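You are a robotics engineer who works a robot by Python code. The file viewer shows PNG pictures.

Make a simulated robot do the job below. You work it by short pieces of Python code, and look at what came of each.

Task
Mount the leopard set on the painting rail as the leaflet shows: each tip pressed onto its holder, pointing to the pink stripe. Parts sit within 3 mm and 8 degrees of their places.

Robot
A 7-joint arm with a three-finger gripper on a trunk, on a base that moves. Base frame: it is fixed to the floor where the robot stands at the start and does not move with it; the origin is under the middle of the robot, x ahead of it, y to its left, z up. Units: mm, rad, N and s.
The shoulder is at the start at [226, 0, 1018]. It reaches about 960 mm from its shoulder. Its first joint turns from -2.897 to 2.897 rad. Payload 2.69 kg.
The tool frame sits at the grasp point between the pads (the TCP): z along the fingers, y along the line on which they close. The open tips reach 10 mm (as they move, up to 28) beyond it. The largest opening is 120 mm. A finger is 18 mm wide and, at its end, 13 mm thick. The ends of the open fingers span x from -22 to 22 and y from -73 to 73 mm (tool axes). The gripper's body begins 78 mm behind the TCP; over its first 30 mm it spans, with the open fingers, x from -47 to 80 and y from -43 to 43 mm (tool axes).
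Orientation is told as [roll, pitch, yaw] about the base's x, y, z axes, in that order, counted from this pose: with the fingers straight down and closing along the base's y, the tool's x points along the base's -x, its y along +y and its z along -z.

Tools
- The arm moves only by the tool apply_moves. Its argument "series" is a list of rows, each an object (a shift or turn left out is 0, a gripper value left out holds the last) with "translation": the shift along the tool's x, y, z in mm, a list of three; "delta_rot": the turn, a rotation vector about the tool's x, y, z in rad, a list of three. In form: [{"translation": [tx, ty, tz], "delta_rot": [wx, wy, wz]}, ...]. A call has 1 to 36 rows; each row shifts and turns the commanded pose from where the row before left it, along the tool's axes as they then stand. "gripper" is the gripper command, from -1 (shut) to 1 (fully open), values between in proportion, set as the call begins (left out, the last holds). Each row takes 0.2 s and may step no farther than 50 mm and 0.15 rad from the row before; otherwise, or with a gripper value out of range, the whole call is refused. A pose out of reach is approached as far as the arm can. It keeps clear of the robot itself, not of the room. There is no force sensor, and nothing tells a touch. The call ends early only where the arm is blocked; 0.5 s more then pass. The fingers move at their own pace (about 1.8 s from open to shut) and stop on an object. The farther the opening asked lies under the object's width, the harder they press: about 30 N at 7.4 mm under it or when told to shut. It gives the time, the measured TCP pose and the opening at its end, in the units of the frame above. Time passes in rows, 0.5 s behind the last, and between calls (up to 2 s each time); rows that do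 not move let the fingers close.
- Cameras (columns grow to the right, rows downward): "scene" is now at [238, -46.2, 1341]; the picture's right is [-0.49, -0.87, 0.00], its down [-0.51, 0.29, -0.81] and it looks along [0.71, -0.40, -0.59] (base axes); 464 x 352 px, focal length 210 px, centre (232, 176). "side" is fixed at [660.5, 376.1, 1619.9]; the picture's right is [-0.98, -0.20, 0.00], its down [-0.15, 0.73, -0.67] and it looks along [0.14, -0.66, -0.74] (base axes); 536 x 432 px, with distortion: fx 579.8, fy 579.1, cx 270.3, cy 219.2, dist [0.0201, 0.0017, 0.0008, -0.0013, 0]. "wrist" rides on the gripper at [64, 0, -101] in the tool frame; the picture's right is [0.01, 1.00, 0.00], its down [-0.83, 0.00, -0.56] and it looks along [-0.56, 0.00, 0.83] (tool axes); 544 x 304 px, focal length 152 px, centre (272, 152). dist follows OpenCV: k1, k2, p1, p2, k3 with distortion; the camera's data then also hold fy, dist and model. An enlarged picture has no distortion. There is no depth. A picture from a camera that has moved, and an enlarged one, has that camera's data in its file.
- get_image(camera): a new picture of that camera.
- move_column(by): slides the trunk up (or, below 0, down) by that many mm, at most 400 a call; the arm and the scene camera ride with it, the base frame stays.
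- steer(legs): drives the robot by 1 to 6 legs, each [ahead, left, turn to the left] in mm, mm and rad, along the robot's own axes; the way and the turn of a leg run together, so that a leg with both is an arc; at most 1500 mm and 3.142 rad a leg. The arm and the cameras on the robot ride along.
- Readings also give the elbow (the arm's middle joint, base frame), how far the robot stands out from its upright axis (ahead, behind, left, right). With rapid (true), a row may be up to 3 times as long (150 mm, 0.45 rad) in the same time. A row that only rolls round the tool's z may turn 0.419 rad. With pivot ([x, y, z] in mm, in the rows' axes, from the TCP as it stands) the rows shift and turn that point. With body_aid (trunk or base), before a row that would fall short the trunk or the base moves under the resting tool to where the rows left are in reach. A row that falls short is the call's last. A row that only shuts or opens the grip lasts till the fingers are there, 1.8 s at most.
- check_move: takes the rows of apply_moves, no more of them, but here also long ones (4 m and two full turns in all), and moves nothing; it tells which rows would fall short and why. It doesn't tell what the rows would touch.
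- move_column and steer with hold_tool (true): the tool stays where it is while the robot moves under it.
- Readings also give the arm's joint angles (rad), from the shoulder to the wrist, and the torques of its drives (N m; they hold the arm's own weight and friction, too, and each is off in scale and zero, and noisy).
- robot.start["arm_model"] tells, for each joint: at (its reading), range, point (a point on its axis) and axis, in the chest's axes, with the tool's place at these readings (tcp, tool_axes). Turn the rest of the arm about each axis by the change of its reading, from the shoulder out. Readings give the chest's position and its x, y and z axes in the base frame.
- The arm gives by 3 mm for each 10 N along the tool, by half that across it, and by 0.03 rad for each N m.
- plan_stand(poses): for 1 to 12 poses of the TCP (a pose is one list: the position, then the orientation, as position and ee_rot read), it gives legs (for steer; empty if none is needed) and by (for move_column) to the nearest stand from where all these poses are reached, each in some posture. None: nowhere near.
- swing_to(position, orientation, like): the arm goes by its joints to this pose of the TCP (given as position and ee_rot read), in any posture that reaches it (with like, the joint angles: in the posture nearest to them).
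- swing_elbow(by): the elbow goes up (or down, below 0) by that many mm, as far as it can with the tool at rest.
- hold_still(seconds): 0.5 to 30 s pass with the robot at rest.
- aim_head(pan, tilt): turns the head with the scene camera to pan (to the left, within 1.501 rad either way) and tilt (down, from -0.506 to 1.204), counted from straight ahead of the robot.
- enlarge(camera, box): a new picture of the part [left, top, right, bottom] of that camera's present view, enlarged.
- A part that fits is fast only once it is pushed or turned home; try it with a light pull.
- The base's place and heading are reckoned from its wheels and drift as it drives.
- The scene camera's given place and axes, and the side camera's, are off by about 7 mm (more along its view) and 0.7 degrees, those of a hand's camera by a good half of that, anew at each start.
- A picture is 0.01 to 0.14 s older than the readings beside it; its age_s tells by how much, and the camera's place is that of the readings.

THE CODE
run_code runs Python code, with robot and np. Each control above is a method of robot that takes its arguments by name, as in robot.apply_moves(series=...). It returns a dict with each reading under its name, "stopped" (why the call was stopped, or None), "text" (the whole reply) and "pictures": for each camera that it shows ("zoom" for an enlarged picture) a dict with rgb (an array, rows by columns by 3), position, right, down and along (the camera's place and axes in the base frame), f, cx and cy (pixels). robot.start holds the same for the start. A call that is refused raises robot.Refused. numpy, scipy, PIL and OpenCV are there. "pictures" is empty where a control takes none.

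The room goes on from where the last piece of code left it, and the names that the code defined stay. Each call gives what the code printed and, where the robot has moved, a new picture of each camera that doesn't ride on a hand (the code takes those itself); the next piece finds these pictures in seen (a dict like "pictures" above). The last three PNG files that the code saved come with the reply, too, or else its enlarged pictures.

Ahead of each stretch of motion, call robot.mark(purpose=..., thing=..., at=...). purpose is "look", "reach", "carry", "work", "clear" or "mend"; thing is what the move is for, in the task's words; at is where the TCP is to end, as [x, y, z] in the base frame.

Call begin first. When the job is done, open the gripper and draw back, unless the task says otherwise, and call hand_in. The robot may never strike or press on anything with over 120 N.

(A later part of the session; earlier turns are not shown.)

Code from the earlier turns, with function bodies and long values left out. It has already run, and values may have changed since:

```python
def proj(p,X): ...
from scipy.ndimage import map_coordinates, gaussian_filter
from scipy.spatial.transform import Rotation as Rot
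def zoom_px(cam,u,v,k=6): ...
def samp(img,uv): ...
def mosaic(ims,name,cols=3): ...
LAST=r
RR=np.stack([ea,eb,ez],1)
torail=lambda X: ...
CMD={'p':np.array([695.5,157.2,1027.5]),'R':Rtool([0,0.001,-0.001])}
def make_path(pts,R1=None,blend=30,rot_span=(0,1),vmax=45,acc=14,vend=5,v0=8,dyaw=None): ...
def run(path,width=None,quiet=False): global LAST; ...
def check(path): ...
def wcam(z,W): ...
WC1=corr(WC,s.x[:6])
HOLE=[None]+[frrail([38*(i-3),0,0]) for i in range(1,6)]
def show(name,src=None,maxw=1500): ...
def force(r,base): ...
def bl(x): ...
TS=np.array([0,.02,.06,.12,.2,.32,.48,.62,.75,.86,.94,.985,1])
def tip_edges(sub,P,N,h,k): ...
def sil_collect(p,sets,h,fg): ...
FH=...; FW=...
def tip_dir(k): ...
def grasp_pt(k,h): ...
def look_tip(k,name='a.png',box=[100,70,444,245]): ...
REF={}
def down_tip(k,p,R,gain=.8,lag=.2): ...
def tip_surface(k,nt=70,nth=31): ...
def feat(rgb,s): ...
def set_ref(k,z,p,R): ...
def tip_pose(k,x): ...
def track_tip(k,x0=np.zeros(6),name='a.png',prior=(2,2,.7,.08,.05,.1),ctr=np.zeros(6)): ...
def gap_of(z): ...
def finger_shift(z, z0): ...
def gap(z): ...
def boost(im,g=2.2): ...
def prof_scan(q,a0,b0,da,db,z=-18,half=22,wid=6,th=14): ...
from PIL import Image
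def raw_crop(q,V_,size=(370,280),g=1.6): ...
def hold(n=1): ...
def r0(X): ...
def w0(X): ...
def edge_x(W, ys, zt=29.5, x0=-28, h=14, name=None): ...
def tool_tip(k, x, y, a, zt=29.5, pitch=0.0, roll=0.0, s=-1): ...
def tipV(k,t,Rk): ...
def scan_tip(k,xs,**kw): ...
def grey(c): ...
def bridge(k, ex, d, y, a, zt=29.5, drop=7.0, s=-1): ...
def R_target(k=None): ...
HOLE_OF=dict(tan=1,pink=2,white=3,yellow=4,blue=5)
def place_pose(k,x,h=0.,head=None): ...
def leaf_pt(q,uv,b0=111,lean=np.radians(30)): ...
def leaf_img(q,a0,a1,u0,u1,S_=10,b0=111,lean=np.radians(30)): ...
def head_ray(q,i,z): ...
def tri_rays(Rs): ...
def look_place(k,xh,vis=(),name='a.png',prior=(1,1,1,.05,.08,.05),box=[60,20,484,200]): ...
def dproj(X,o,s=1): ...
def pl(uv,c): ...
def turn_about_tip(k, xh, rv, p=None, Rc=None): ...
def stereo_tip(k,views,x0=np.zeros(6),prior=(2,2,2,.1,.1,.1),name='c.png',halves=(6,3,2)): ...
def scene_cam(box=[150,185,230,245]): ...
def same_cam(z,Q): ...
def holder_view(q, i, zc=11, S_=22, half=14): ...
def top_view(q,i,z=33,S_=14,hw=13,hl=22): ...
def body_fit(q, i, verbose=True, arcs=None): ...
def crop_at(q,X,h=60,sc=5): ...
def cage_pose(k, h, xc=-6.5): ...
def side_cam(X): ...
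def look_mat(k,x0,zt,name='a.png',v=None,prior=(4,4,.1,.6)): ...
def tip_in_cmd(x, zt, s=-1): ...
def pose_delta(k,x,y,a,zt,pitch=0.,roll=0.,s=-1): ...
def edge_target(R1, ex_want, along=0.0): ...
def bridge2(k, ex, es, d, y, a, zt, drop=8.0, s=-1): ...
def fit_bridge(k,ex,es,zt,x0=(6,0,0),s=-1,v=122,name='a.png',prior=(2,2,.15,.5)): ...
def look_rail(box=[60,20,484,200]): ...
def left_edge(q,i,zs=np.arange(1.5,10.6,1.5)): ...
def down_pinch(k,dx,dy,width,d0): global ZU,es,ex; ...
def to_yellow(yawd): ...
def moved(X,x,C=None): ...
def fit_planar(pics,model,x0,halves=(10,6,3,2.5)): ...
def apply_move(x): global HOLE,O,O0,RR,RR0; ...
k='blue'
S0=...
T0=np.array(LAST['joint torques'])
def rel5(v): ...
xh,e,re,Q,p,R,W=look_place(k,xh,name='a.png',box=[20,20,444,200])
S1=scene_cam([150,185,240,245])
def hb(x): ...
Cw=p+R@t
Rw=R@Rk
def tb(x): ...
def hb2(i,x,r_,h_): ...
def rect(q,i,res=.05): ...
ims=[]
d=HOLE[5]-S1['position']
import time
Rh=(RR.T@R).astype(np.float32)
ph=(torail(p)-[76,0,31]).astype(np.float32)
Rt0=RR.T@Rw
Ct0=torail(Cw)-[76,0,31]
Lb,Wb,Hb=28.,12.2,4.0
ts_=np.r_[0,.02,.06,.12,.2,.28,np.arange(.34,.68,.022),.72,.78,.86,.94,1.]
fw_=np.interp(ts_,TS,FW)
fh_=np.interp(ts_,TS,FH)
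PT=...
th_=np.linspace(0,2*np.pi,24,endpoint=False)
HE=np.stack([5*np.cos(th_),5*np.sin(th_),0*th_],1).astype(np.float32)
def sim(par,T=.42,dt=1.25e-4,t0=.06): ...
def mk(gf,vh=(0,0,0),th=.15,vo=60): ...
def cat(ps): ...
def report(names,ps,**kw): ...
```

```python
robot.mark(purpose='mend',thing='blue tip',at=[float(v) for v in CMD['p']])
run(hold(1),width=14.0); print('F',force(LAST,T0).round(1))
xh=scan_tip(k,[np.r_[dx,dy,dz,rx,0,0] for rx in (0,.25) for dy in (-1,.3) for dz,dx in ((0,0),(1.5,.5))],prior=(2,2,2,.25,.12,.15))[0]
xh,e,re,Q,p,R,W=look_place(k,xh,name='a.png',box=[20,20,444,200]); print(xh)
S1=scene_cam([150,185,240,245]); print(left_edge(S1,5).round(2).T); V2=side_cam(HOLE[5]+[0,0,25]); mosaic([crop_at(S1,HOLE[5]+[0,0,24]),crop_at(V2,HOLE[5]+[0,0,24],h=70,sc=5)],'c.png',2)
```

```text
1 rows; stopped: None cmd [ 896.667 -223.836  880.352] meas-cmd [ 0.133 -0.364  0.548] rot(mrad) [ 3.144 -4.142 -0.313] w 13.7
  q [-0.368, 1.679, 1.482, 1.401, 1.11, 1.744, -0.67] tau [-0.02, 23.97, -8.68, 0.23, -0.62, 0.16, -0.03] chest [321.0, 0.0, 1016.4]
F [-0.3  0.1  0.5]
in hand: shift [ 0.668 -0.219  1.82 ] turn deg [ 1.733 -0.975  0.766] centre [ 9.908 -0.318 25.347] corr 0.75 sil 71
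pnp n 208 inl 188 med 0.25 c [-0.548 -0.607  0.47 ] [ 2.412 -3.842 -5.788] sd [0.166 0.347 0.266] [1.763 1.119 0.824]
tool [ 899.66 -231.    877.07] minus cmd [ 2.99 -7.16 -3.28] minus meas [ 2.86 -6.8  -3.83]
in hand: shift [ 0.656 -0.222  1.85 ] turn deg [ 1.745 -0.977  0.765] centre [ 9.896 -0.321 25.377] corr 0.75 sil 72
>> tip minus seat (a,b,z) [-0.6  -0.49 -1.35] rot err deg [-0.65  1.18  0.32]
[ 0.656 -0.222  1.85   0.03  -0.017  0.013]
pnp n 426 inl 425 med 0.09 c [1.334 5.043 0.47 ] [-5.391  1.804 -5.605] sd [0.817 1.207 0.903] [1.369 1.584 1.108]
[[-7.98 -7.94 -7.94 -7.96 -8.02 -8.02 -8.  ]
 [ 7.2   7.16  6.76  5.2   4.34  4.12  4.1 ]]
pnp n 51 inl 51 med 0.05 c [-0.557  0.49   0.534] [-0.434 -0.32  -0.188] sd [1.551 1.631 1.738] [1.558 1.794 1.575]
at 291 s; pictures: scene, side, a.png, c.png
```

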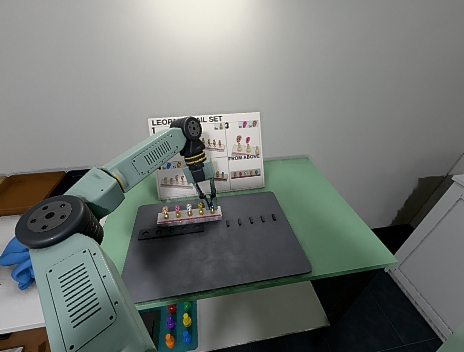

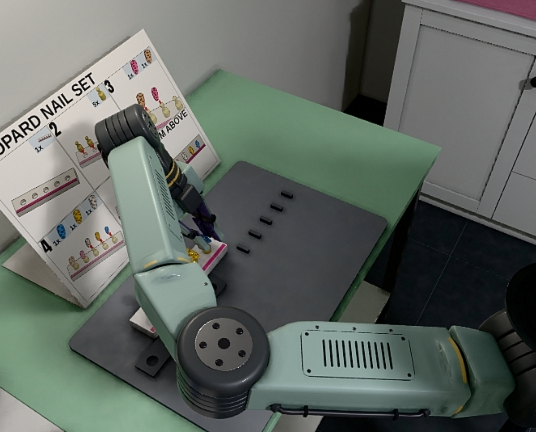

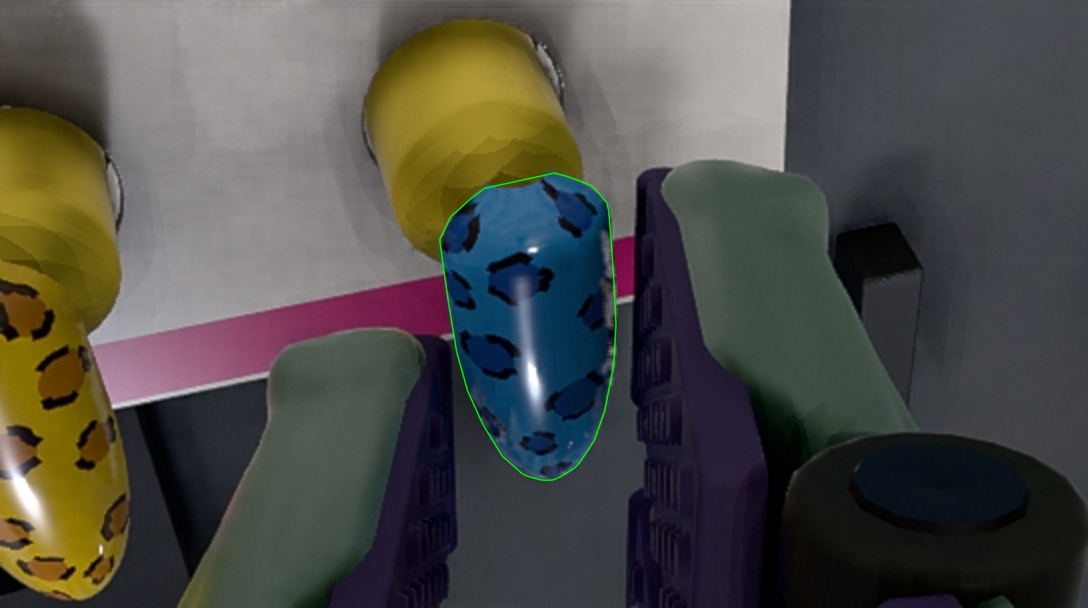

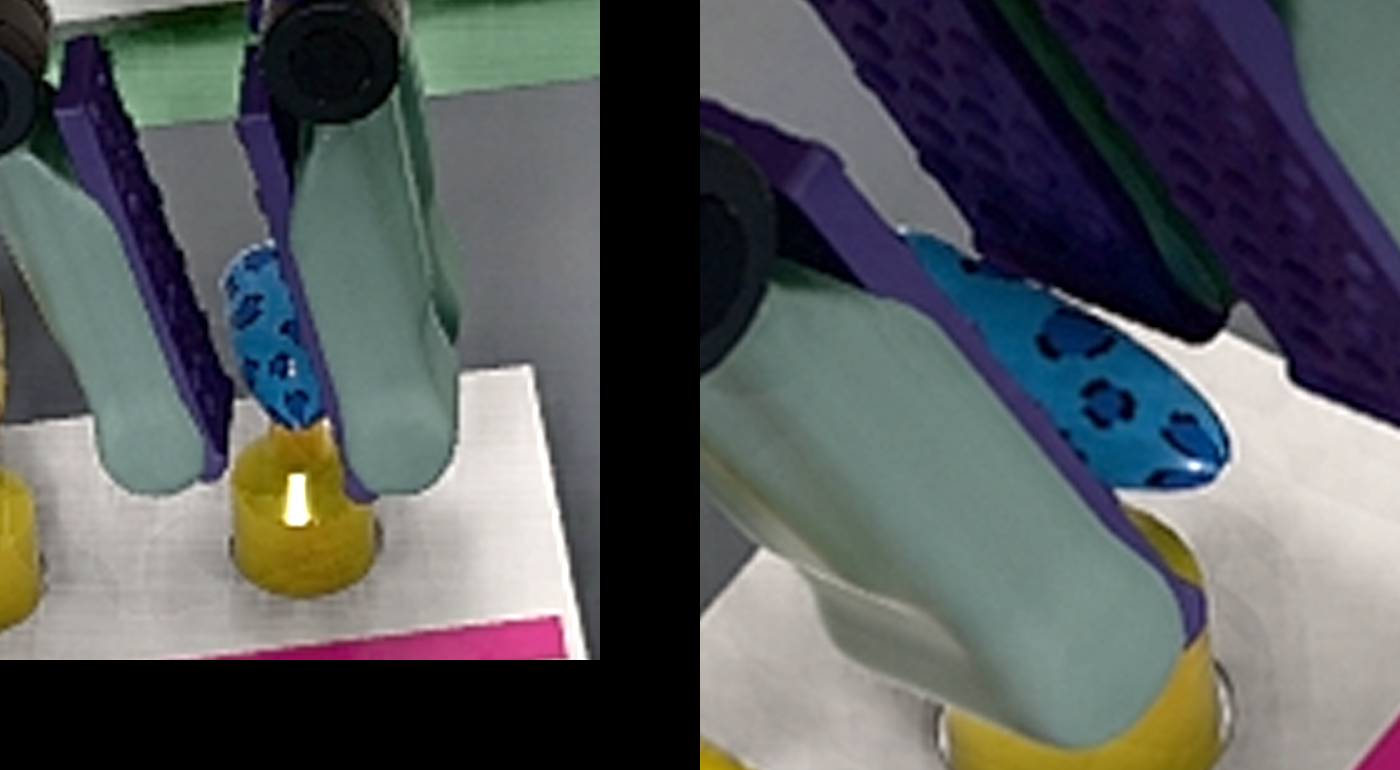

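```python
t,Rk=tip_pose(k,xh); Cw=p+R@t; Rw=R@Rk
td,Rd=tool_tip(k,4.5,0,0,23.6,np.radians(15),0)
Rn=R_target()@Rd.T; OFF=p-CMD['p']; dR=R@CMD['R'].T; print('OFF',OFF,'dR',np.degrees(Rot.from_matrix(dR).as_rotvec()))
Rcmd=Rot.from_rotvec(-.5*Rot.from_matrix(dR).as_rotvec()).as_matrix()@Rn
pn=Cw-Rn@td; tg=pn-np.array([3.6,-7.3,-3.2]); print(tg-CMD['p'],np.degrees(Rot.from_matrix(Rcmd@CMD['R'].T).as_rotvec()))
# turn about the tip's centre while the fingers stand open
n_=6; path=hold(1); R0_=CMD['R'].copy(); rv=Rot.from_matrix(Rcmd@R0_.T).as_rotvec(); c0=CMD['p']+R0_@t; c1=tg+Rcmd@td
for f_ in (.1,.28,.5,.72,.9,1.):
    R_=Rot.from_rotvec(rv*f_).as_matrix()@R0_; path.append((c0+(c1-c0)*f_-R_@(t+(td-t)*f_),R_))
print(check(path))
robot.mark(purpose='mend',thing='blue tip',at=[float(v) for v in tg])
run(path,width=21); T0=np.array(LAST['joint torques'])
xg=np.r_[td-REF[k]['t'],Rot.from_matrix(Rd@REF[k]['R'].T).as_rotvec()]
xh=scan_tip(k,[xg+np.r_[dx,dy,0,0,0,0] for dy in (-1.5,0,1.5) for dx in (-1,1)],prior=(2,2,2,.08,.08,.08))[0]
xh,e,re,Q,p,R,W=look_place(k,xh,name='a.png',box=[20,20,444,200]); t,Rk=tip_pose(k,xh); print(t,Rot.from_matrix(Rk@np.diag([-1,1,-1.]).T).as_euler('xyz',degrees=True))
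S1=scene_cam([150,185,240,245]); print(left_edge(S1,5).round(2).T); mosaic([crop_at(S1,HOLE[5]+[0,0,24])],'c.png',1)
```

```text
OFF [ 2.994 -7.162 -3.283] dR [ 0.318 -0.458 -0.349]
[ 1.027 -7.216 -2.505] [13.012 -5.934  3.601]
every row is in reach
7 rows; stopped: None cmd [ 897.694 -231.053  877.847] meas-cmd [ 0.606 -1.247 -0.347] rot(mrad) [-3.551 -1.602 -0.43 ] w 20.8
  q [-0.276, 1.765, 1.571, 1.401, 1.183, 1.78, -0.824] tau [0.06, 24.48, -8.29, -1.05, -0.25, 0.45, 0.0] chest [321.0, 0.0, 1016.4]
in hand: shift [-4.507 -0.166  0.29 ] turn deg [-11.185  -2.744   7.553] centre [ 4.733 -0.265 23.818] corr 0.74 sil 71
pnp n 192 inl 184 med 0.17 c [-1.811  0.248  0.214] [ 4.366 -3.6   -6.57 ] sd [0.217 0.294 0.316] [1.695 1.377 0.766]
tool [ 899.99 -238.05  873.55] minus cmd [ 2.29 -7.   -4.3 ] minus meas [ 1.69 -5.75 -3.95]
in hand: shift [-4.487 -0.164  0.245] turn deg [-11.164  -2.696   7.552] centre [ 4.752 -0.263 23.772] corr 0.74 sil 73
>> tip minus seat (a,b,z) [-0.7  -1.58 -2.68] rot err deg [-1.29  0.89  0.75]
[ 4.752 -0.263 23.772] [ 0.718 13.612 -1.015]
pnp n 415 inl 412 med 0.09 c [1.212 4.642 0.291] [-4.862  1.513 -5.334] sd [0.814 1.224 0.905] [1.389 1.581 1.125]
[[-8.04 -8.   -7.94 -7.9  -7.94 -7.96 -7.98]
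 [ 7.36  7.22  7.14  7.08  7.16  7.18  7.18]]
at 293 s; pictures: scene, side, a.png, c.png
```

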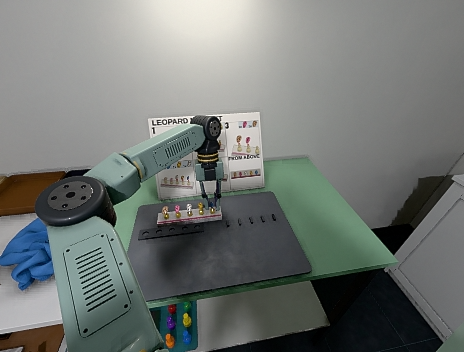

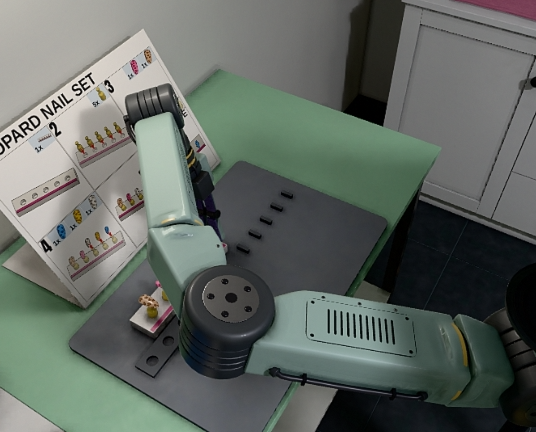

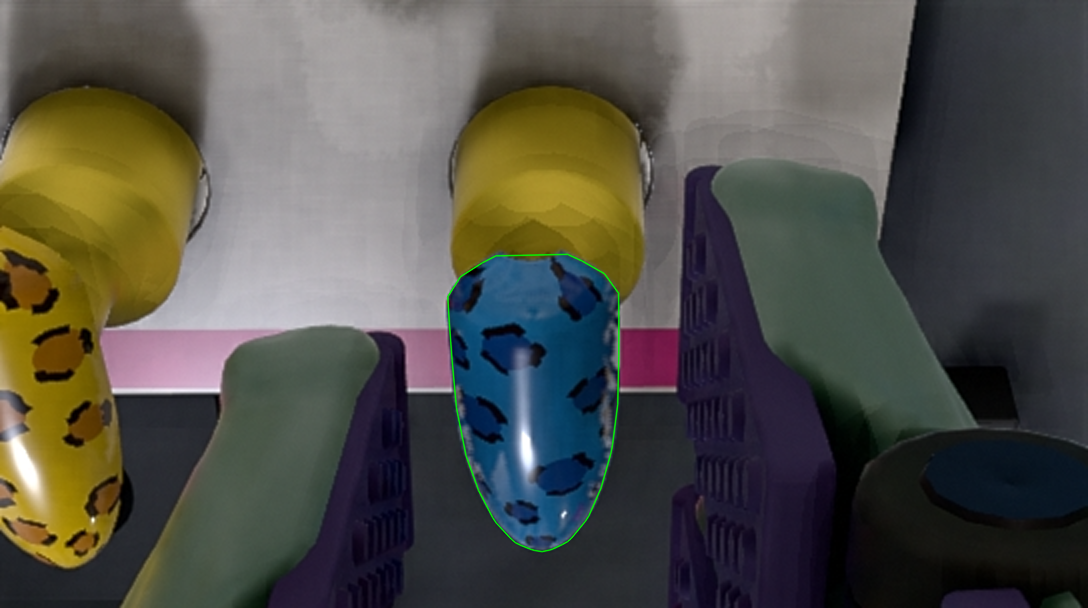

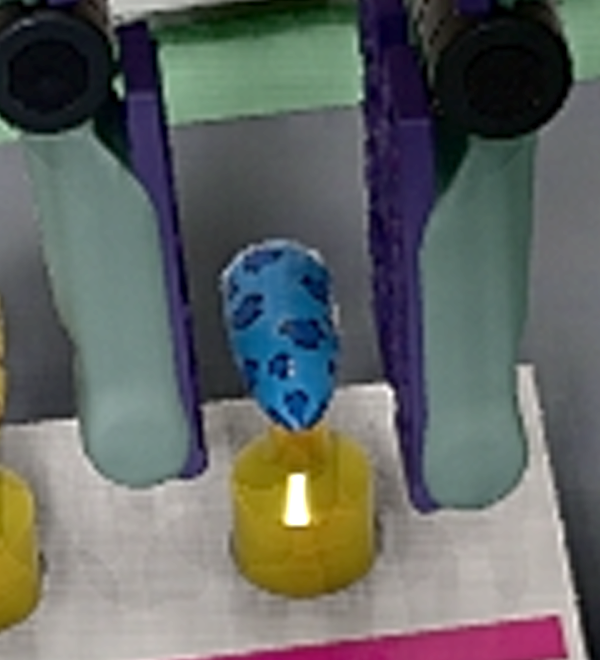

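```python
Z2=same_cam(zoom_px('wrist',270,124),Q)
xs_=stereo_tip('blue',[Z2,S1],x0=np.r_[-.6,-.5,-1,0,0,0],name='a.png')
xs_=stereo_tip('blue',[S1],x0=np.r_[-.6,-.5,-1,0,0,0],name=None,prior=(2,.01,2,.02,.02,.1))
xs_=stereo_tip('yellow',[S1],x0=np.r_[-.6,-.5,-1,0,0,0],name=None,prior=(2,.01,2,.02,.02,.1))
Wq=same_cam(W,Q)
xs_=stereo_tip('yellow',[Wq,S1],name='b.png'); xs_=stereo_tip('pink',[Wq,S1],name=None); xs_=stereo_tip('tan',[Wq,S1],name=None)
```

```text
sil n [71, 34] med [0.47, 0.93] x [-0.647  0.363 -0.242  0.036 -0.024  0.009] sd [0.023 0.141 0.175 0.01  0.032 0.004]
>> blue off seat [-0.65  0.36 -0.24] deg [ 2.08 -1.36  0.5 ]
sil n [34] med [0.27] x [-1.349  0.     0.385 -0.007  0.002  0.008] sd [0.122 0.01  0.254 0.017 0.02  0.019]
>> blue off seat [-1.35  0.    0.39] deg [-0.43  0.11  0.45]
sil n [38] med [0.24] x [-1.234 -0.     0.631  0.008  0.001  0.01 ] sd [0.104 0.01  0.239 0.016 0.02  0.014]
>> yellow off seat [-1.23 -0.    0.63] deg [0.46 0.08 0.57]
sil n [108, 38] med [0.26, 1.39] x [-0.457  0.158 -0.545  0.012 -0.009  0.006] sd [0.062 0.127 0.157 0.004 0.012 0.003]
>> yellow off seat [-0.46  0.16 -0.55] deg [ 0.68 -0.53  0.36]
sil n [133, 35] med [0.14, 0.93] x [-0.328 -1.096 -0.74  -0.008 -0.01   0.025] sd [0.129 0.107 0.114 0.003 0.004 0.004]
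>> pink off seat [-0.33 -1.1  -0.74] deg [-0.47 -0.58  1.44]
sil n [230, 42] med [0.23, 0.77] x [-0.371 -0.147 -0.381 -0.002 -0.005 -0.001] sd [0.104 0.06  0.069 0.002 0.002 0.003]
>> tan off seat [-0.37 -0.15 -0.38] deg [-0.09 -0.29 -0.07]
at 293 s; pictures: a.png, b.png
```

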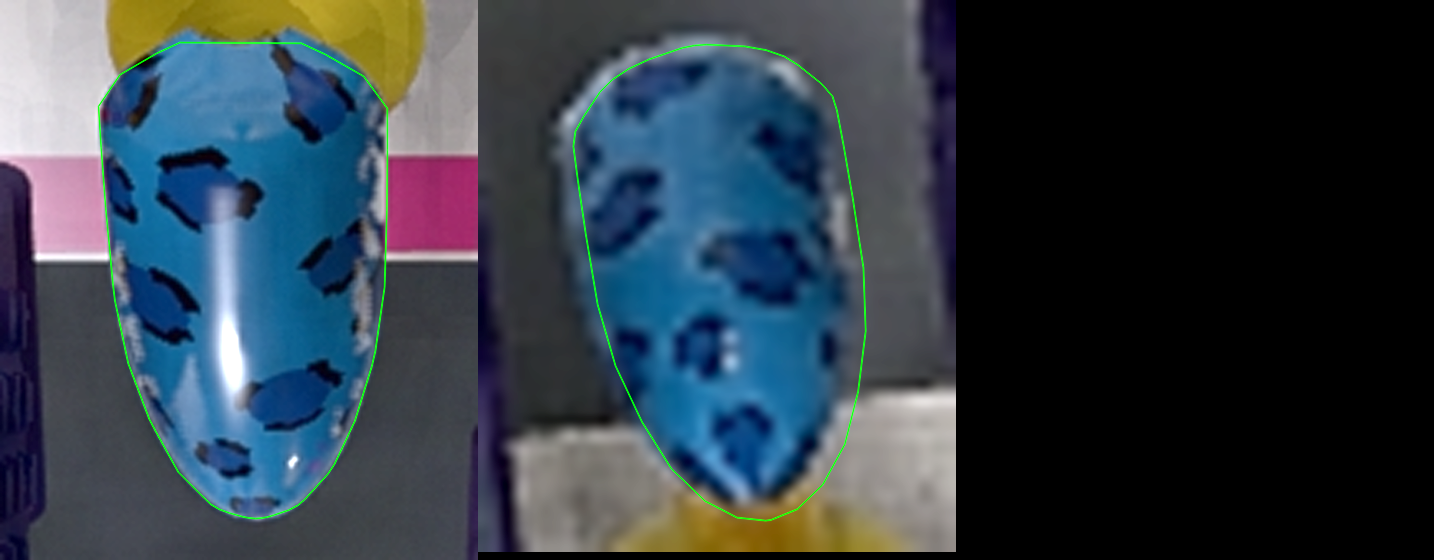

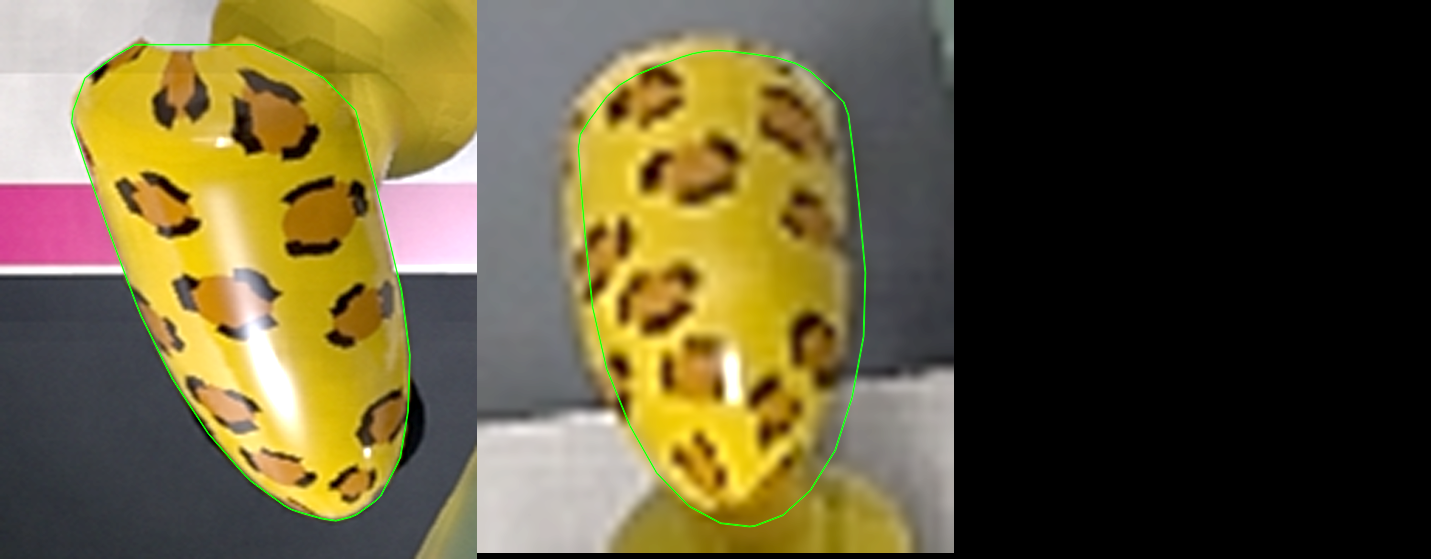

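```python
t,Rk=tip_pose(k,xh); REF[k]=dict(z=wcam(zoom_px('wrist',270,122),WC1),t=t,R=Rk); xh=np.zeros(6); e0=e.copy(); re0=re.copy()
robot.mark(purpose='work',thing='blue tip',at=[float(v) for v in CMD['p']+[0,0,-7]])
run(hold(1),width=7.2); print('F',force(LAST,T0).round(1))
xh,e,re,Q,p,R,W=look_place(k,xh,name='a.png',box=[20,20,444,200]); print(xh,e-e0,np.degrees(re-re0))
S1=scene_cam([150,185,240,245]); print(left_edge(S1,5).round(2).T); mosaic([crop_at(S1,HOLE[5]+[0,0,24])],'c.png',1)
```

```text
1 rows; stopped: None cmd [ 897.694 -231.053  877.847] meas-cmd [ 0.606 -1.447 -0.447] rot(mrad) [-2.31  -0.975  2.311] w 12.0
  q [-0.276, 1.765, 1.571, 1.401, 1.183, 1.78, -0.826] tau [-0.28, 23.83, -8.69, -0.71, -0.33, 0.41, 0.01] chest [321.0, 0.0, 1016.4]
F [-0.3 -0.1 -0. ]
pnp n 209 inl 199 med 0.19 c [-1.522  0.314  0.348] [ 4.205 -3.402 -5.795] sd [0.218 0.297 0.317] [1.702 1.374 0.788]
tool [ 900.23 -238.26  873.59] minus cmd [ 2.54 -7.21 -4.25] minus meas [ 1.93 -5.76 -3.81]
in hand: shift [-0.121  0.356 -0.397] turn deg [0.223 0.168 0.716] centre [ 4.631  0.092 23.375] corr 0.94 sil 36
>> tip minus seat (a,b,z) [-0.24 -1.32 -2.22] rot err deg [-1.18  0.97  0.2 ]
[-0.121  0.356 -0.397  0.004  0.003  0.012] [0.461 0.261 0.46 ] [ 0.11   0.079 -0.545]
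pnp n 424 inl 422 med 0.1 c [1.121 4.882 0.282] [-5.149  1.445 -5.513] sd [0.81  1.204 0.897] [1.366 1.571 1.109]
[[-8.   -7.96 -7.96 -7.86 -7.9  -7.98 -7.98]
 [ 7.16  7.08  6.76  6.24  6.24  6.24  6.04]]
at 294 s; pictures: scene, side, a.png, c.png
```

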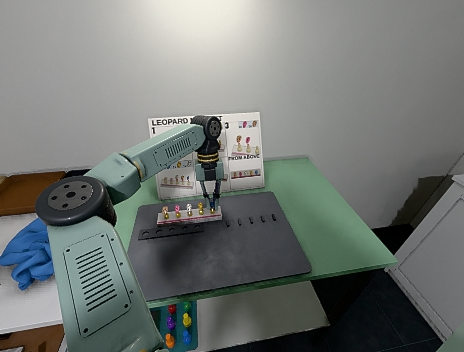

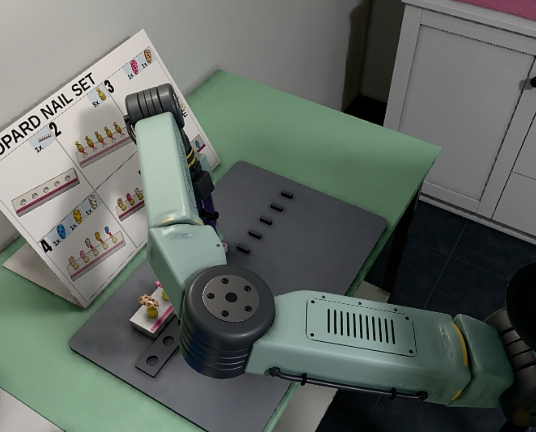

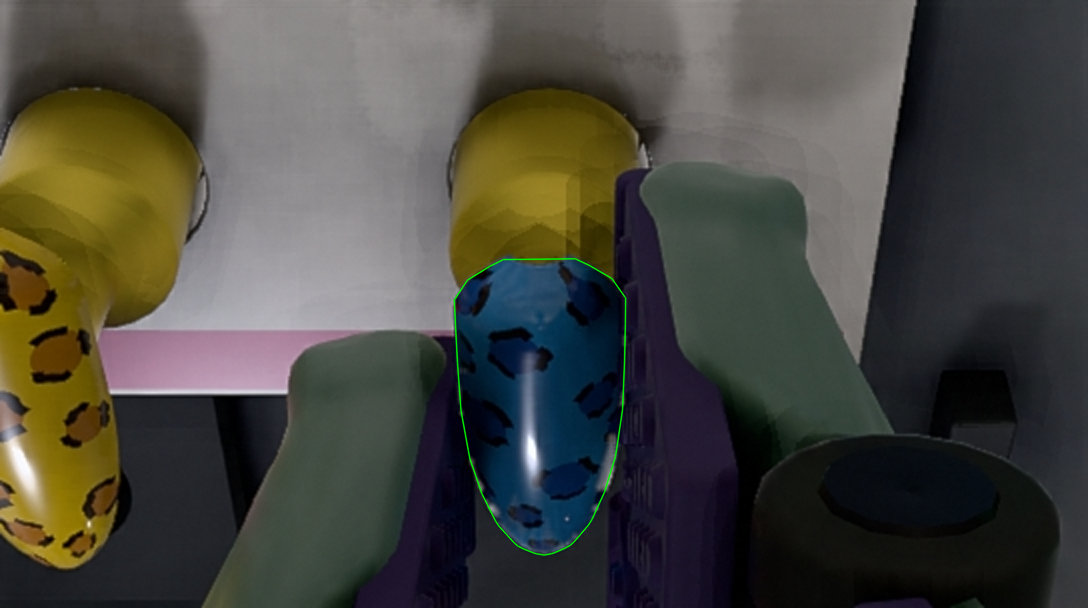

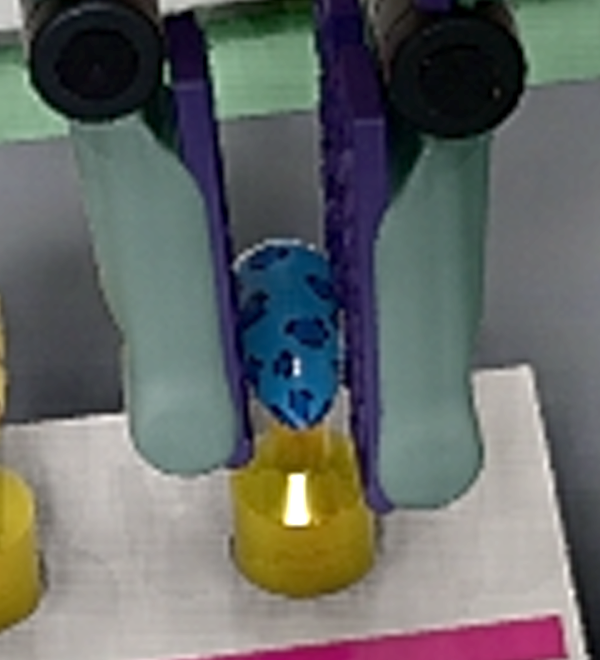

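```python
p0=CMD['p'].copy(); Rc=CMD['R'].copy()
robot.mark(purpose='work',thing='blue tip',at=[float(v) for v in p0+[0,0,-7.8]])
run([(p0+[0,0,-dz],Rc) for dz in (1.1,2.4,3.8,5.2,6.6,7.8,7.8)]); print('F',force(LAST,T0).round(1))
xh,e,re,Q,p,R,W=look_place(k,xh,name='a.png',box=[20,20,444,200]); print(xh,e-e0,np.degrees(re-re0))
S1=scene_cam([150,185,240,245]); print(left_edge(S1,5).round(2).T); mosaic([crop_at(S1,HOLE[5]+[0,0,24])],'c.png',1)
```

```text
7 rows; stopped: None cmd [ 897.694 -231.053  870.047] meas-cmd [ 1.106 -3.347  6.753] rot(mrad) [-5.439 -4.129  1.825] w 11.9
  q [-0.272, 1.763, 1.574, 1.396, 1.189, 1.775, -0.824] tau [-0.01, 18.04, -5.18, 0.13, 0.02, -0.23, 0.02] chest [321.5, 0.2, 1018.4]
F [ -1.   -0.8 -12.1]
pnp n 200 inl 178 med 0.21 c [-1.003  0.945 -0.291] [ 4.976 -3.035 -4.452] sd [0.25  0.313 0.331] [1.784 1.422 0.885]
tool [ 901.18 -239.58  872.41] minus cmd [ 3.49 -8.52  2.36] minus meas [ 2.38 -5.18 -4.39]
in hand: shift [-0.428  0.341 -1.19 ] turn deg [ 1.099 -3.586 -0.325] centre [ 4.324  0.078 22.582] corr 0.89 sil 27
>> tip minus seat (a,b,z) [ 0.72 -0.01 -2.57] rot err deg [-4.74  2.02  1.01]
[-0.428  0.341 -1.19   0.019 -0.063 -0.006] [1.413 1.575 0.116] [-3.448  1.137  0.262]
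pnp n 420 inl 418 med 0.1 c [1.048 4.692 0.139] [-5.016  1.242 -5.444] sd [0.808 1.217 0.901] [1.376 1.57  1.116]
[[-7.7  -7.6  -7.54 -7.46 -7.4  -7.48 -7.48]
 [ 7.66  7.56  7.44  7.2   6.98  6.94  6.86]]
at 296 s; pictures: scene, side, a.png, c.png
```

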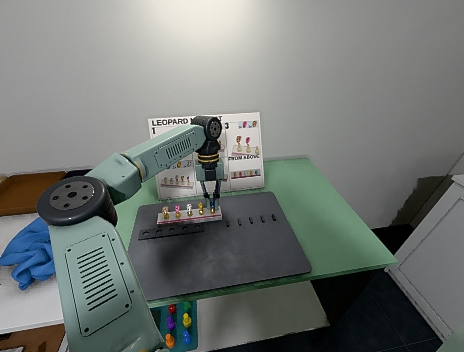

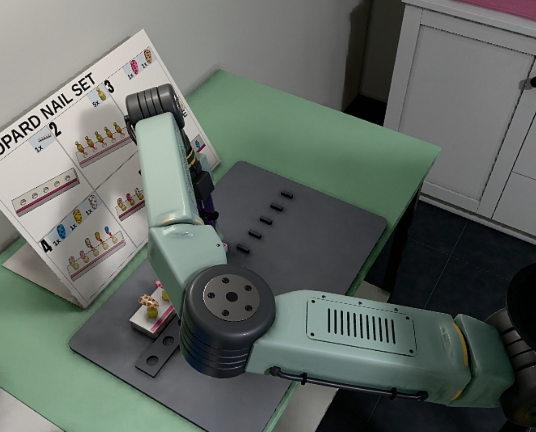

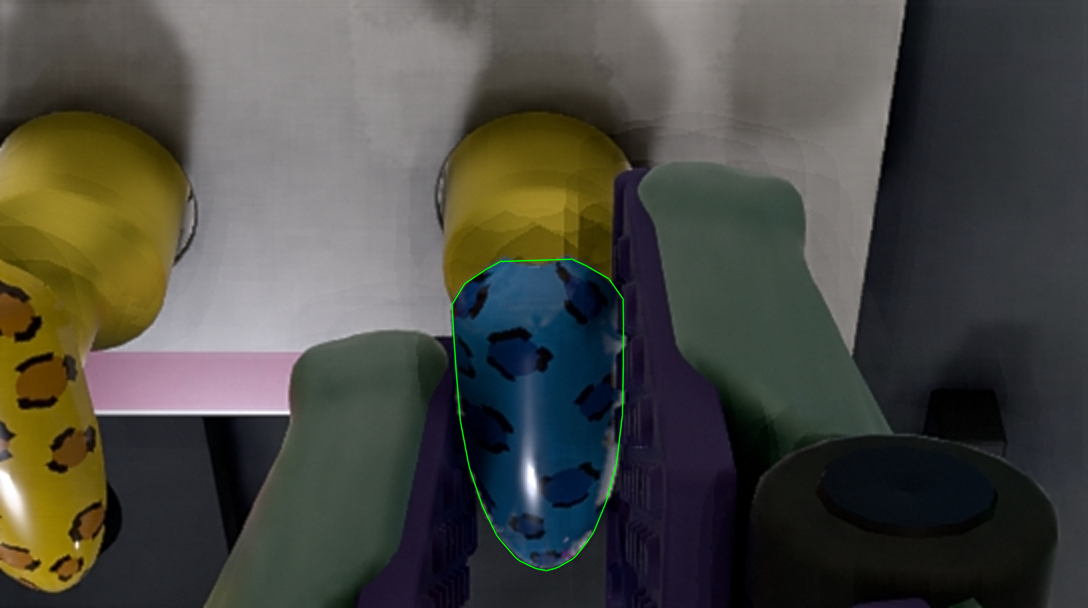

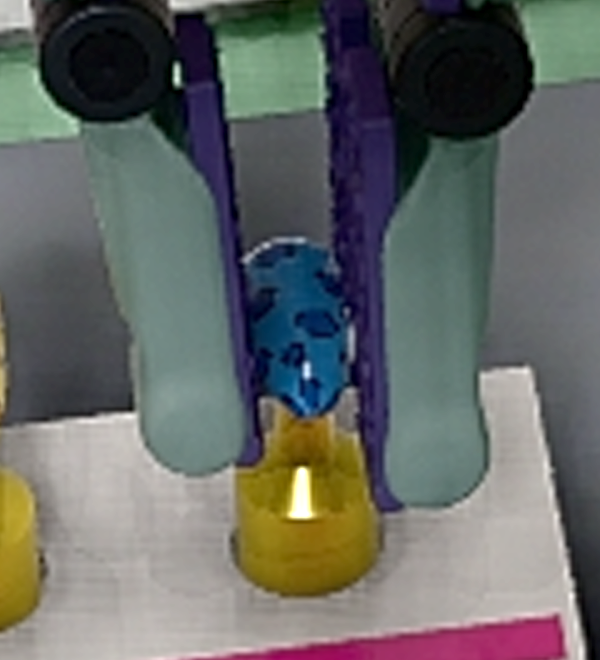

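```python
p0=CMD['p'].copy()
robot.mark(purpose='clear',thing='blue tip',at=[float(v) for v in p0+[0,0,3.9]])
run([(p0+[0,0,dz],Rc) for dz in (1.1,2.2,3.2)],quiet=True); print('F',force(LAST,T0).round(1))
xh,e,re,Q,p,R,W=look_place(k,xh,name=None,box=[20,20,444,200])
run([(CMD['p']+[0,0,.7],Rc)]*2,width=17.7); print('F',force(LAST,T0).round(1))
xh=scan_tip(k,[xh+np.r_[dx,dy,dz,0,.04,0] for dx in (0,-1.5) for dy in (-1.5,0,1.5) for dz in (0,-2)],prior=(2,2,2,.05,.08,.05))[0]
xh,e,re,Q,p,R,W=look_place(k,xh,name='a.png',box=[20,20,444,200]); print(xh,e-e0,np.degrees(re-re0))
S1=scene_cam([150,185,240,245]); mosaic([crop_at(S1,HOLE[5]+[0,0,24])],'b.png',1); L1=left_edge(S1,5); print(L1.round(2).T)
```

```text
3 rows; stopped: None cmd [ 897.694 -231.053  873.247] meas-cmd [ 1.606 -2.347  4.553] rot(mrad) [-5.113 -3.183  1.827] w 11.9
F [-0.8  0.1 -3.4]
pnp n 195 inl 182 med 0.22 c [-0.72   0.181 -1.08 ] [ 4.733 -3.211 -4.156] sd [0.312 0.369 0.375] [2.072 1.653 1.025]
tool [ 901.97 -239.39  872.6 ] minus cmd [ 4.28 -8.33 -0.65] minus meas [ 2.67 -5.99 -5.2 ]
in hand: shift [-0.379  0.351 -1.397] turn deg [ 0.996 -3.854 -0.398] centre [ 4.374  0.088 22.375] corr 0.88 sil 31
>> tip minus seat (a,b,z) [ 0.29  0.76 -2.19] rot err deg [-5.05  1.93  1.12]
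2 rows; stopped: None cmd [ 897.694 -231.053  873.947] meas-cmd [ 2.006 -1.047  0.553] rot(mrad) [0.228 3.44  1.053] w 17.5
  q [-0.269, 1.761, 1.576, 1.388, 1.183, 1.782, -0.82] tau [-0.15, 24.24, -8.56, -1.01, -0.35, 0.46, 0.02] chest [321.5, -0.7, 1017.4]
F [-0.2  0.   0.3]
in hand: shift [-2.414  0.45  -2.304] turn deg [-0.558  0.618 -0.18 ] centre [ 2.339  0.187 21.467] corr 0.97 sil 57
pnp n 177 inl 158 med 0.2 c [-1.313 -0.632  0.208] [ 4.352 -2.    -3.773] sd [0.292 0.367 0.381] [2.096 1.496 1.05 ]
tool [ 901.67 -238.96  870.68] minus cmd [ 3.97 -7.91 -3.27] minus meas [ 1.97 -6.86 -3.82]
in hand: shift [-2.387  0.445 -2.35 ] turn deg [-0.497  0.632 -0.187] centre [ 2.365  0.182 21.422] corr 0.97 sil 61
>> tip minus seat (a,b,z) [ 0.03 -1.56 -2.65] rot err deg [-1.1   0.53  1.3 ]
[-2.387  0.445 -2.35  -0.009  0.011 -0.003] [0.733 0.024 0.036] [ 0.195 -0.359  0.555]
pnp n 419 inl 417 med 0.1 c [1.18  4.624 0.291] [-4.934  1.46  -5.257] sd [0.813 1.212 0.904] [1.378 1.579 1.114]
[[-7.82 -7.78 -7.78 -7.78 -7.82 -7.76 -7.74]
 [ 7.42  7.68  7.36  7.24  7.28  8.08  8.12]]
at 298 s; pictures: scene, side, a.png, b.png
```

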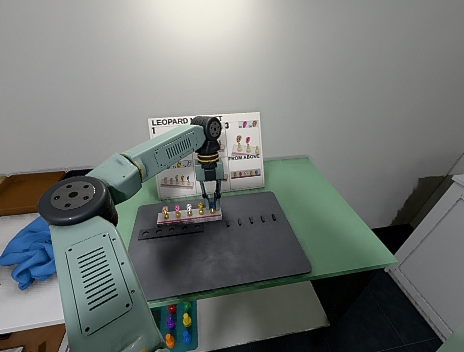

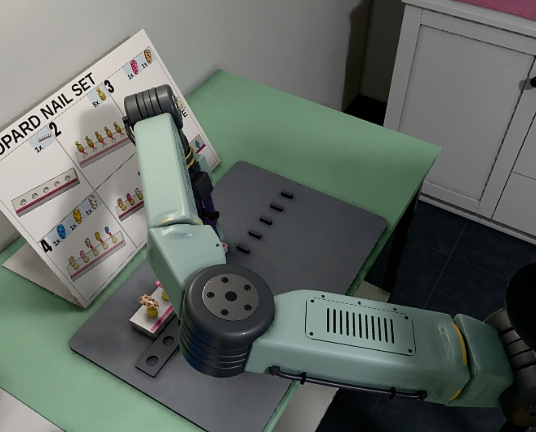

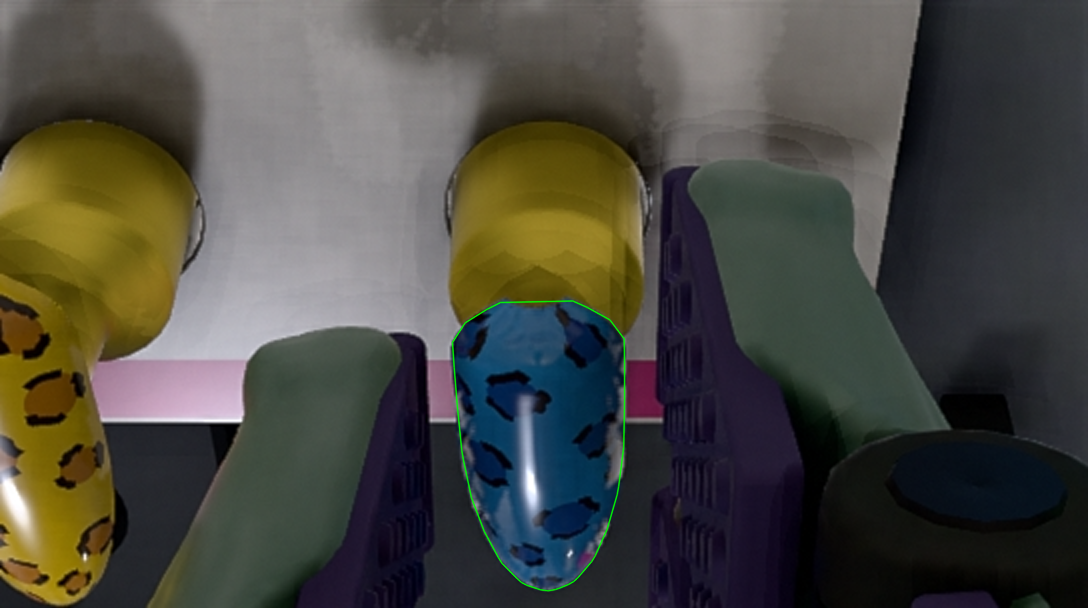

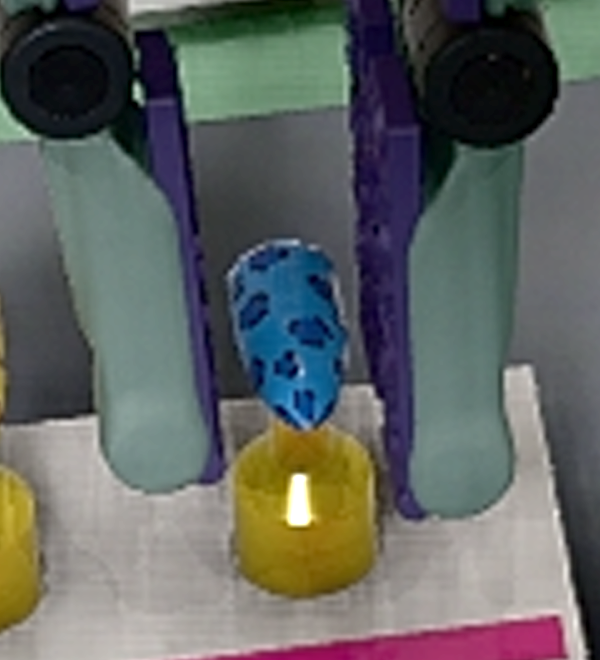

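```python
import io,contextlib
def scene_a(k_):
    with contextlib.redirect_stdout(io.StringIO()):
        q=scene_cam([150,185,240,245]); x=stereo_tip(k_,[q],name=None,prior=(2,.01,2,.02,.02,.1))
    Lq=left_edge(q,HOLE_OF[k_])[:,0]; c=np.polyfit(np.arange(1.5,10.6,1.5),Lq,1)
    print(k_,'tip a',x[0].round(2),'z',x[2].round(2),'yaw',np.degrees(x[5]).round(1),'| body left edge',Lq.round(2),'tilt deg',np.degrees(c[0]).round(1)); return q
S1=scene_a('blue'); e1=e.copy(); re1=re.copy()
tg=CMD['p']+RR@[4.2,0,0]
robot.mark(purpose='work',thing='blue tip',at=[float(v) for v in tg])
run(make_path([tg],vmax=1.5,acc=.5,v0=1.4,vend=.6),quiet=True)
xh=scan_tip(k,[xh+np.r_[0,dy,0,0,0,0] for dy in (-2.2,-3,-3.6)],prior=(2,2,1,.05,.08,.05))[0]
xh,e,re,Q,p,R,W=look_place(k,xh,name='a.png',box=[20,20,444,200]); print(xh,e-e1,np.degrees(re-re1))
S2=scene_a('blue'); mosaic([crop_at(S1,HOLE[5]+[0,0,24]),crop_at(S2,HOLE[5]+[0,0,24])],'b.png',2)
```

```text
blue tip a -0.51 z 0.42 yaw 0.8 | body left edge [-7.84 -7.8  -7.8  -7.78 -7.82 -7.74 -7.76] tilt deg 0.5
4 rows; stopped: None cmd [ 896.32  -235.022  873.947] meas-cmd [ 0.08  -0.978  1.453] rot(mrad) [0.228 3.44  1.053] w 17.5
in hand: shift [-1.864 -2.521 -2.82 ] turn deg [ 0.573  0.643 -0.504] centre [ 2.888 -2.785 20.952] corr 0.95 sil 52
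pnp n 181 inl 175 med 0.2 c [-0.168 -0.107 -0.944] [ 4.881 -2.838 -4.514] sd [0.238 0.288 0.335] [1.733 1.426 0.842]
tool [ 899.6  -242.23  870.37] minus cmd [ 3.28 -7.21 -3.58] minus meas [ 3.2  -6.23 -5.03]
in hand: shift [-1.813 -2.518 -2.916] turn deg [ 0.611  0.693 -0.513] centre [ 2.939 -2.781 20.856] corr 0.95 sil 52
>> tip minus seat (a,b,z) [ 0.82 -1.72 -2.56] rot err deg [-0.99  1.73  1.3 ]
[-1.813 -2.518 -2.916  0.011  0.012 -0.009] [ 0.784 -0.163  0.088] [ 0.107  1.198 -0.002]
blue tip a 0.19 z 0.12 yaw -0.5 | body left edge [-7.64 -7.56 -7.42 -7.32 -7.26 -6.68 -5.12] tilt deg 12.9
at 299 s; pictures: scene, side, a.png, b.png
```

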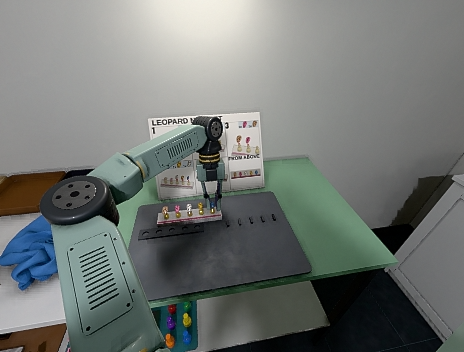

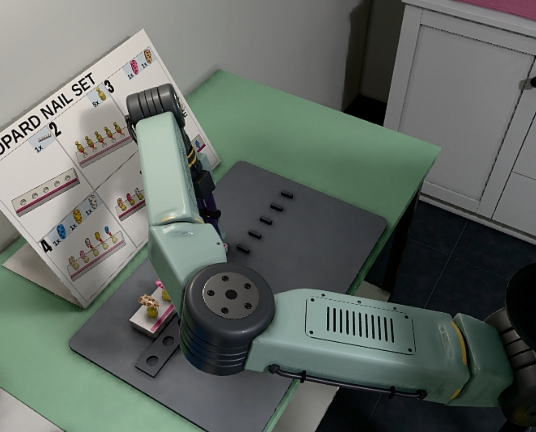

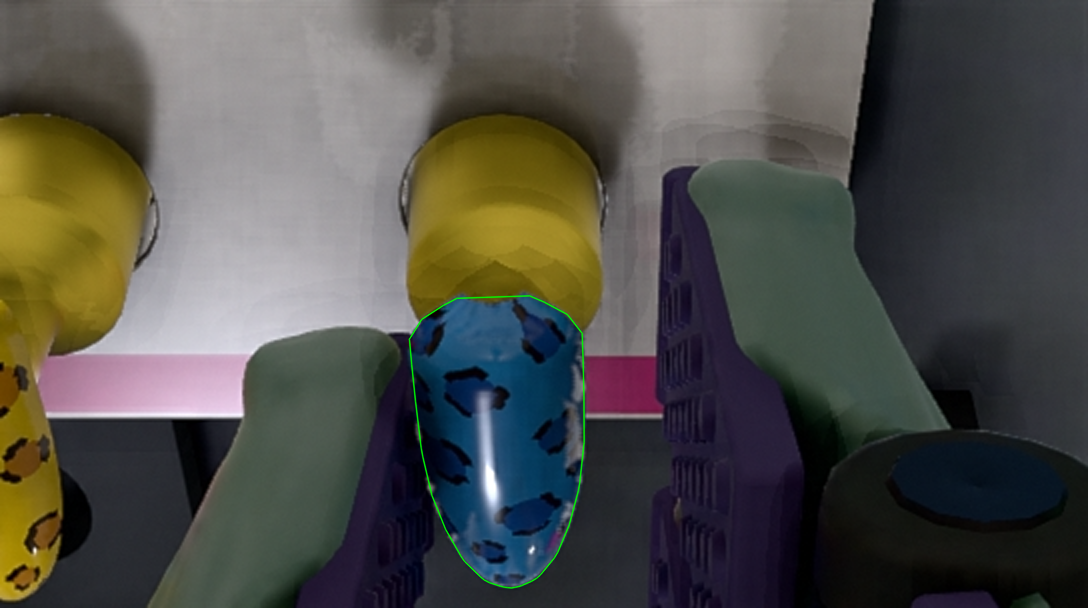

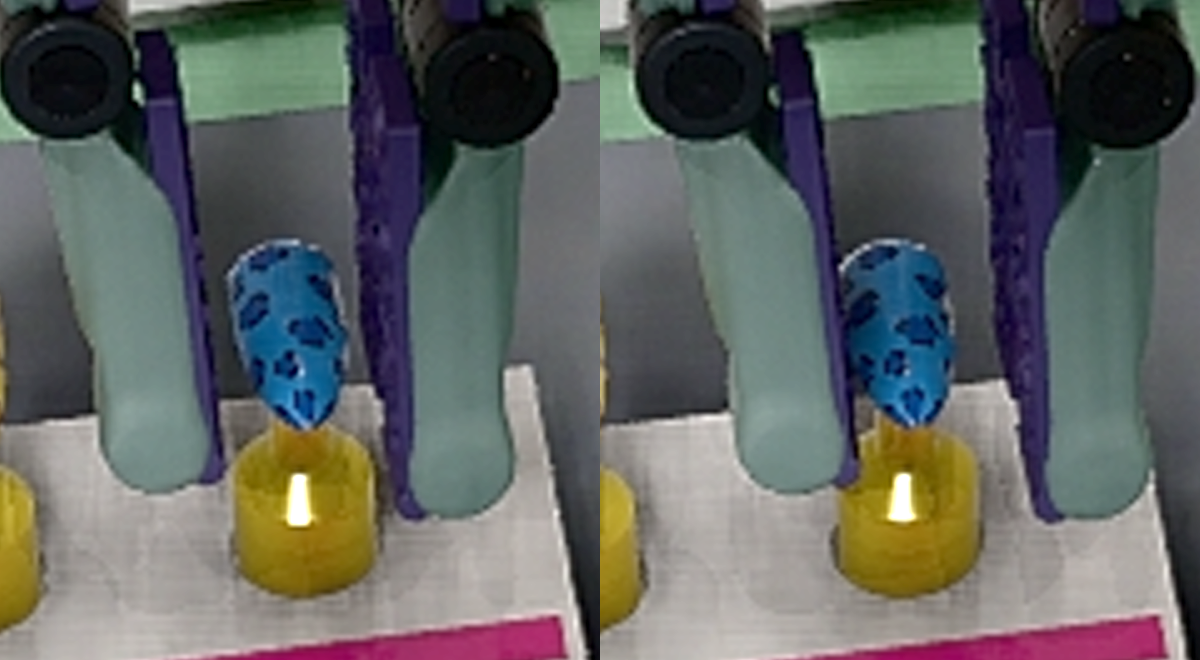

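```python
Rc=CMD['R'].copy()
pre=[(CMD['p']+RR@[-1.2,0,0],Rc),(CMD['p']+RR@[-2.4,0,0]-Rc[:,2]*.5,Rc)]
up=pre[-1][0]-Rc[:,2]*48
sv=dict(CMD); CMD['p']=pre[-1][0]; path=pre+make_path([up],vmax=16,acc=5,v0=3,vend=8); CMD.update(sv)
robot.mark(purpose='clear',thing='blue tip',at=[float(v) for v in up])
run(path,quiet=True)
S2=scene_a('blue')
for k_ in ('yellow','pink','tan'): scene_a(k_)
Q,p,R,W=look_rail([40,40,400,230]); Wq=same_cam(W,Q)
for k_ in ('tan','pink','white','yellow','blue'): stereo_tip(k_,[Wq,S2],name=None)
Image.fromarray(boost(W['rgb'],1.2)).save('b.png'); show('b.png')
```

```text
8 rows; stopped: None cmd [ 909.166 -236.695  920.758] meas-cmd [ 0.734 -1.405  0.342] rot(mrad) [0.228 3.44  1.053] w 17.5
blue tip a -0.6 z 0.42 yaw 1.5 | body left edge [-7.88 -7.76 -7.76 -7.68 -7.7  -7.74 -7.7 ] tilt deg 0.9
yellow tip a -1.18 z 0.67 yaw 0.5 | body left edge [-8.08 -7.98 -8.   -7.96 -8.   -7.98 -7.98] tilt deg 0.4
pink tip a -0.58 z -0.35 yaw -0.2 | body left edge [-7.64 -8.12 -7.72 -7.66 -7.7  -7.68 -7.6 ] tilt deg 1.4
tan tip a -0.42 z 0.34 yaw -1.2 | body left edge [-7.62 -7.86 -7.44 -7.48 -7.48 -7.6  -7.54] tilt deg 1.0
pnp n 210 inl 210 med 0.15 c [-2.327  2.513  1.134] [-2.935 -6.969 -1.382] sd [0.252 0.537 0.478] [2.509 1.586 1.004]
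tool in rail frame [76.18 12.01 96.52] minus cmd [ 2.01 -5.91 -3.2 ]
sil n [162, 42] med [0.22, 0.41] x [-0.24  -0.027 -0.096  0.009 -0.02  -0.008] sd [0.077 0.053 0.074 0.003 0.003 0.004]
>> tan off seat [-0.24 -0.03 -0.1 ] deg [ 0.5  -1.13 -0.44]
sil n [103, 34] med [0.2, 0.62] x [-0.231 -0.81  -0.208  0.001 -0.028  0.01 ] sd [0.091 0.083 0.115 0.004 0.007 0.004]
>> pink off seat [-0.23 -0.81 -0.21] deg [ 0.06 -1.6   0.58]
sil n [96, 36] med [0.21, 0.49] x [ 0.306 -0.595 -0.193  0.001 -0.041  0.035] sd [0.063 0.083 0.115 0.004 0.009 0.003]
>> white off seat [ 0.31 -0.6  -0.19] deg [ 0.08 -2.35  2.03]
sil n [91, 37] med [0.29, 0.38] x [-0.905  0.473  0.108  0.014  0.029  0.015] sd [0.042 0.089 0.117 0.005 0.026 0.003]
>> yellow off seat [-0.91  0.47  0.11] deg [0.78 1.66 0.84]
sil n [62, 34] med [0.23, 0.41] x [-0.288 -0.112  0.094  0.066 -0.002  0.026] sd [0.027 0.213 0.141 0.02  0.059 0.005]
>> blue off seat [-0.29 -0.11  0.09] deg [ 3.79 -0.11  1.46]
at 301 s; pictures: scene, side, b.png
```

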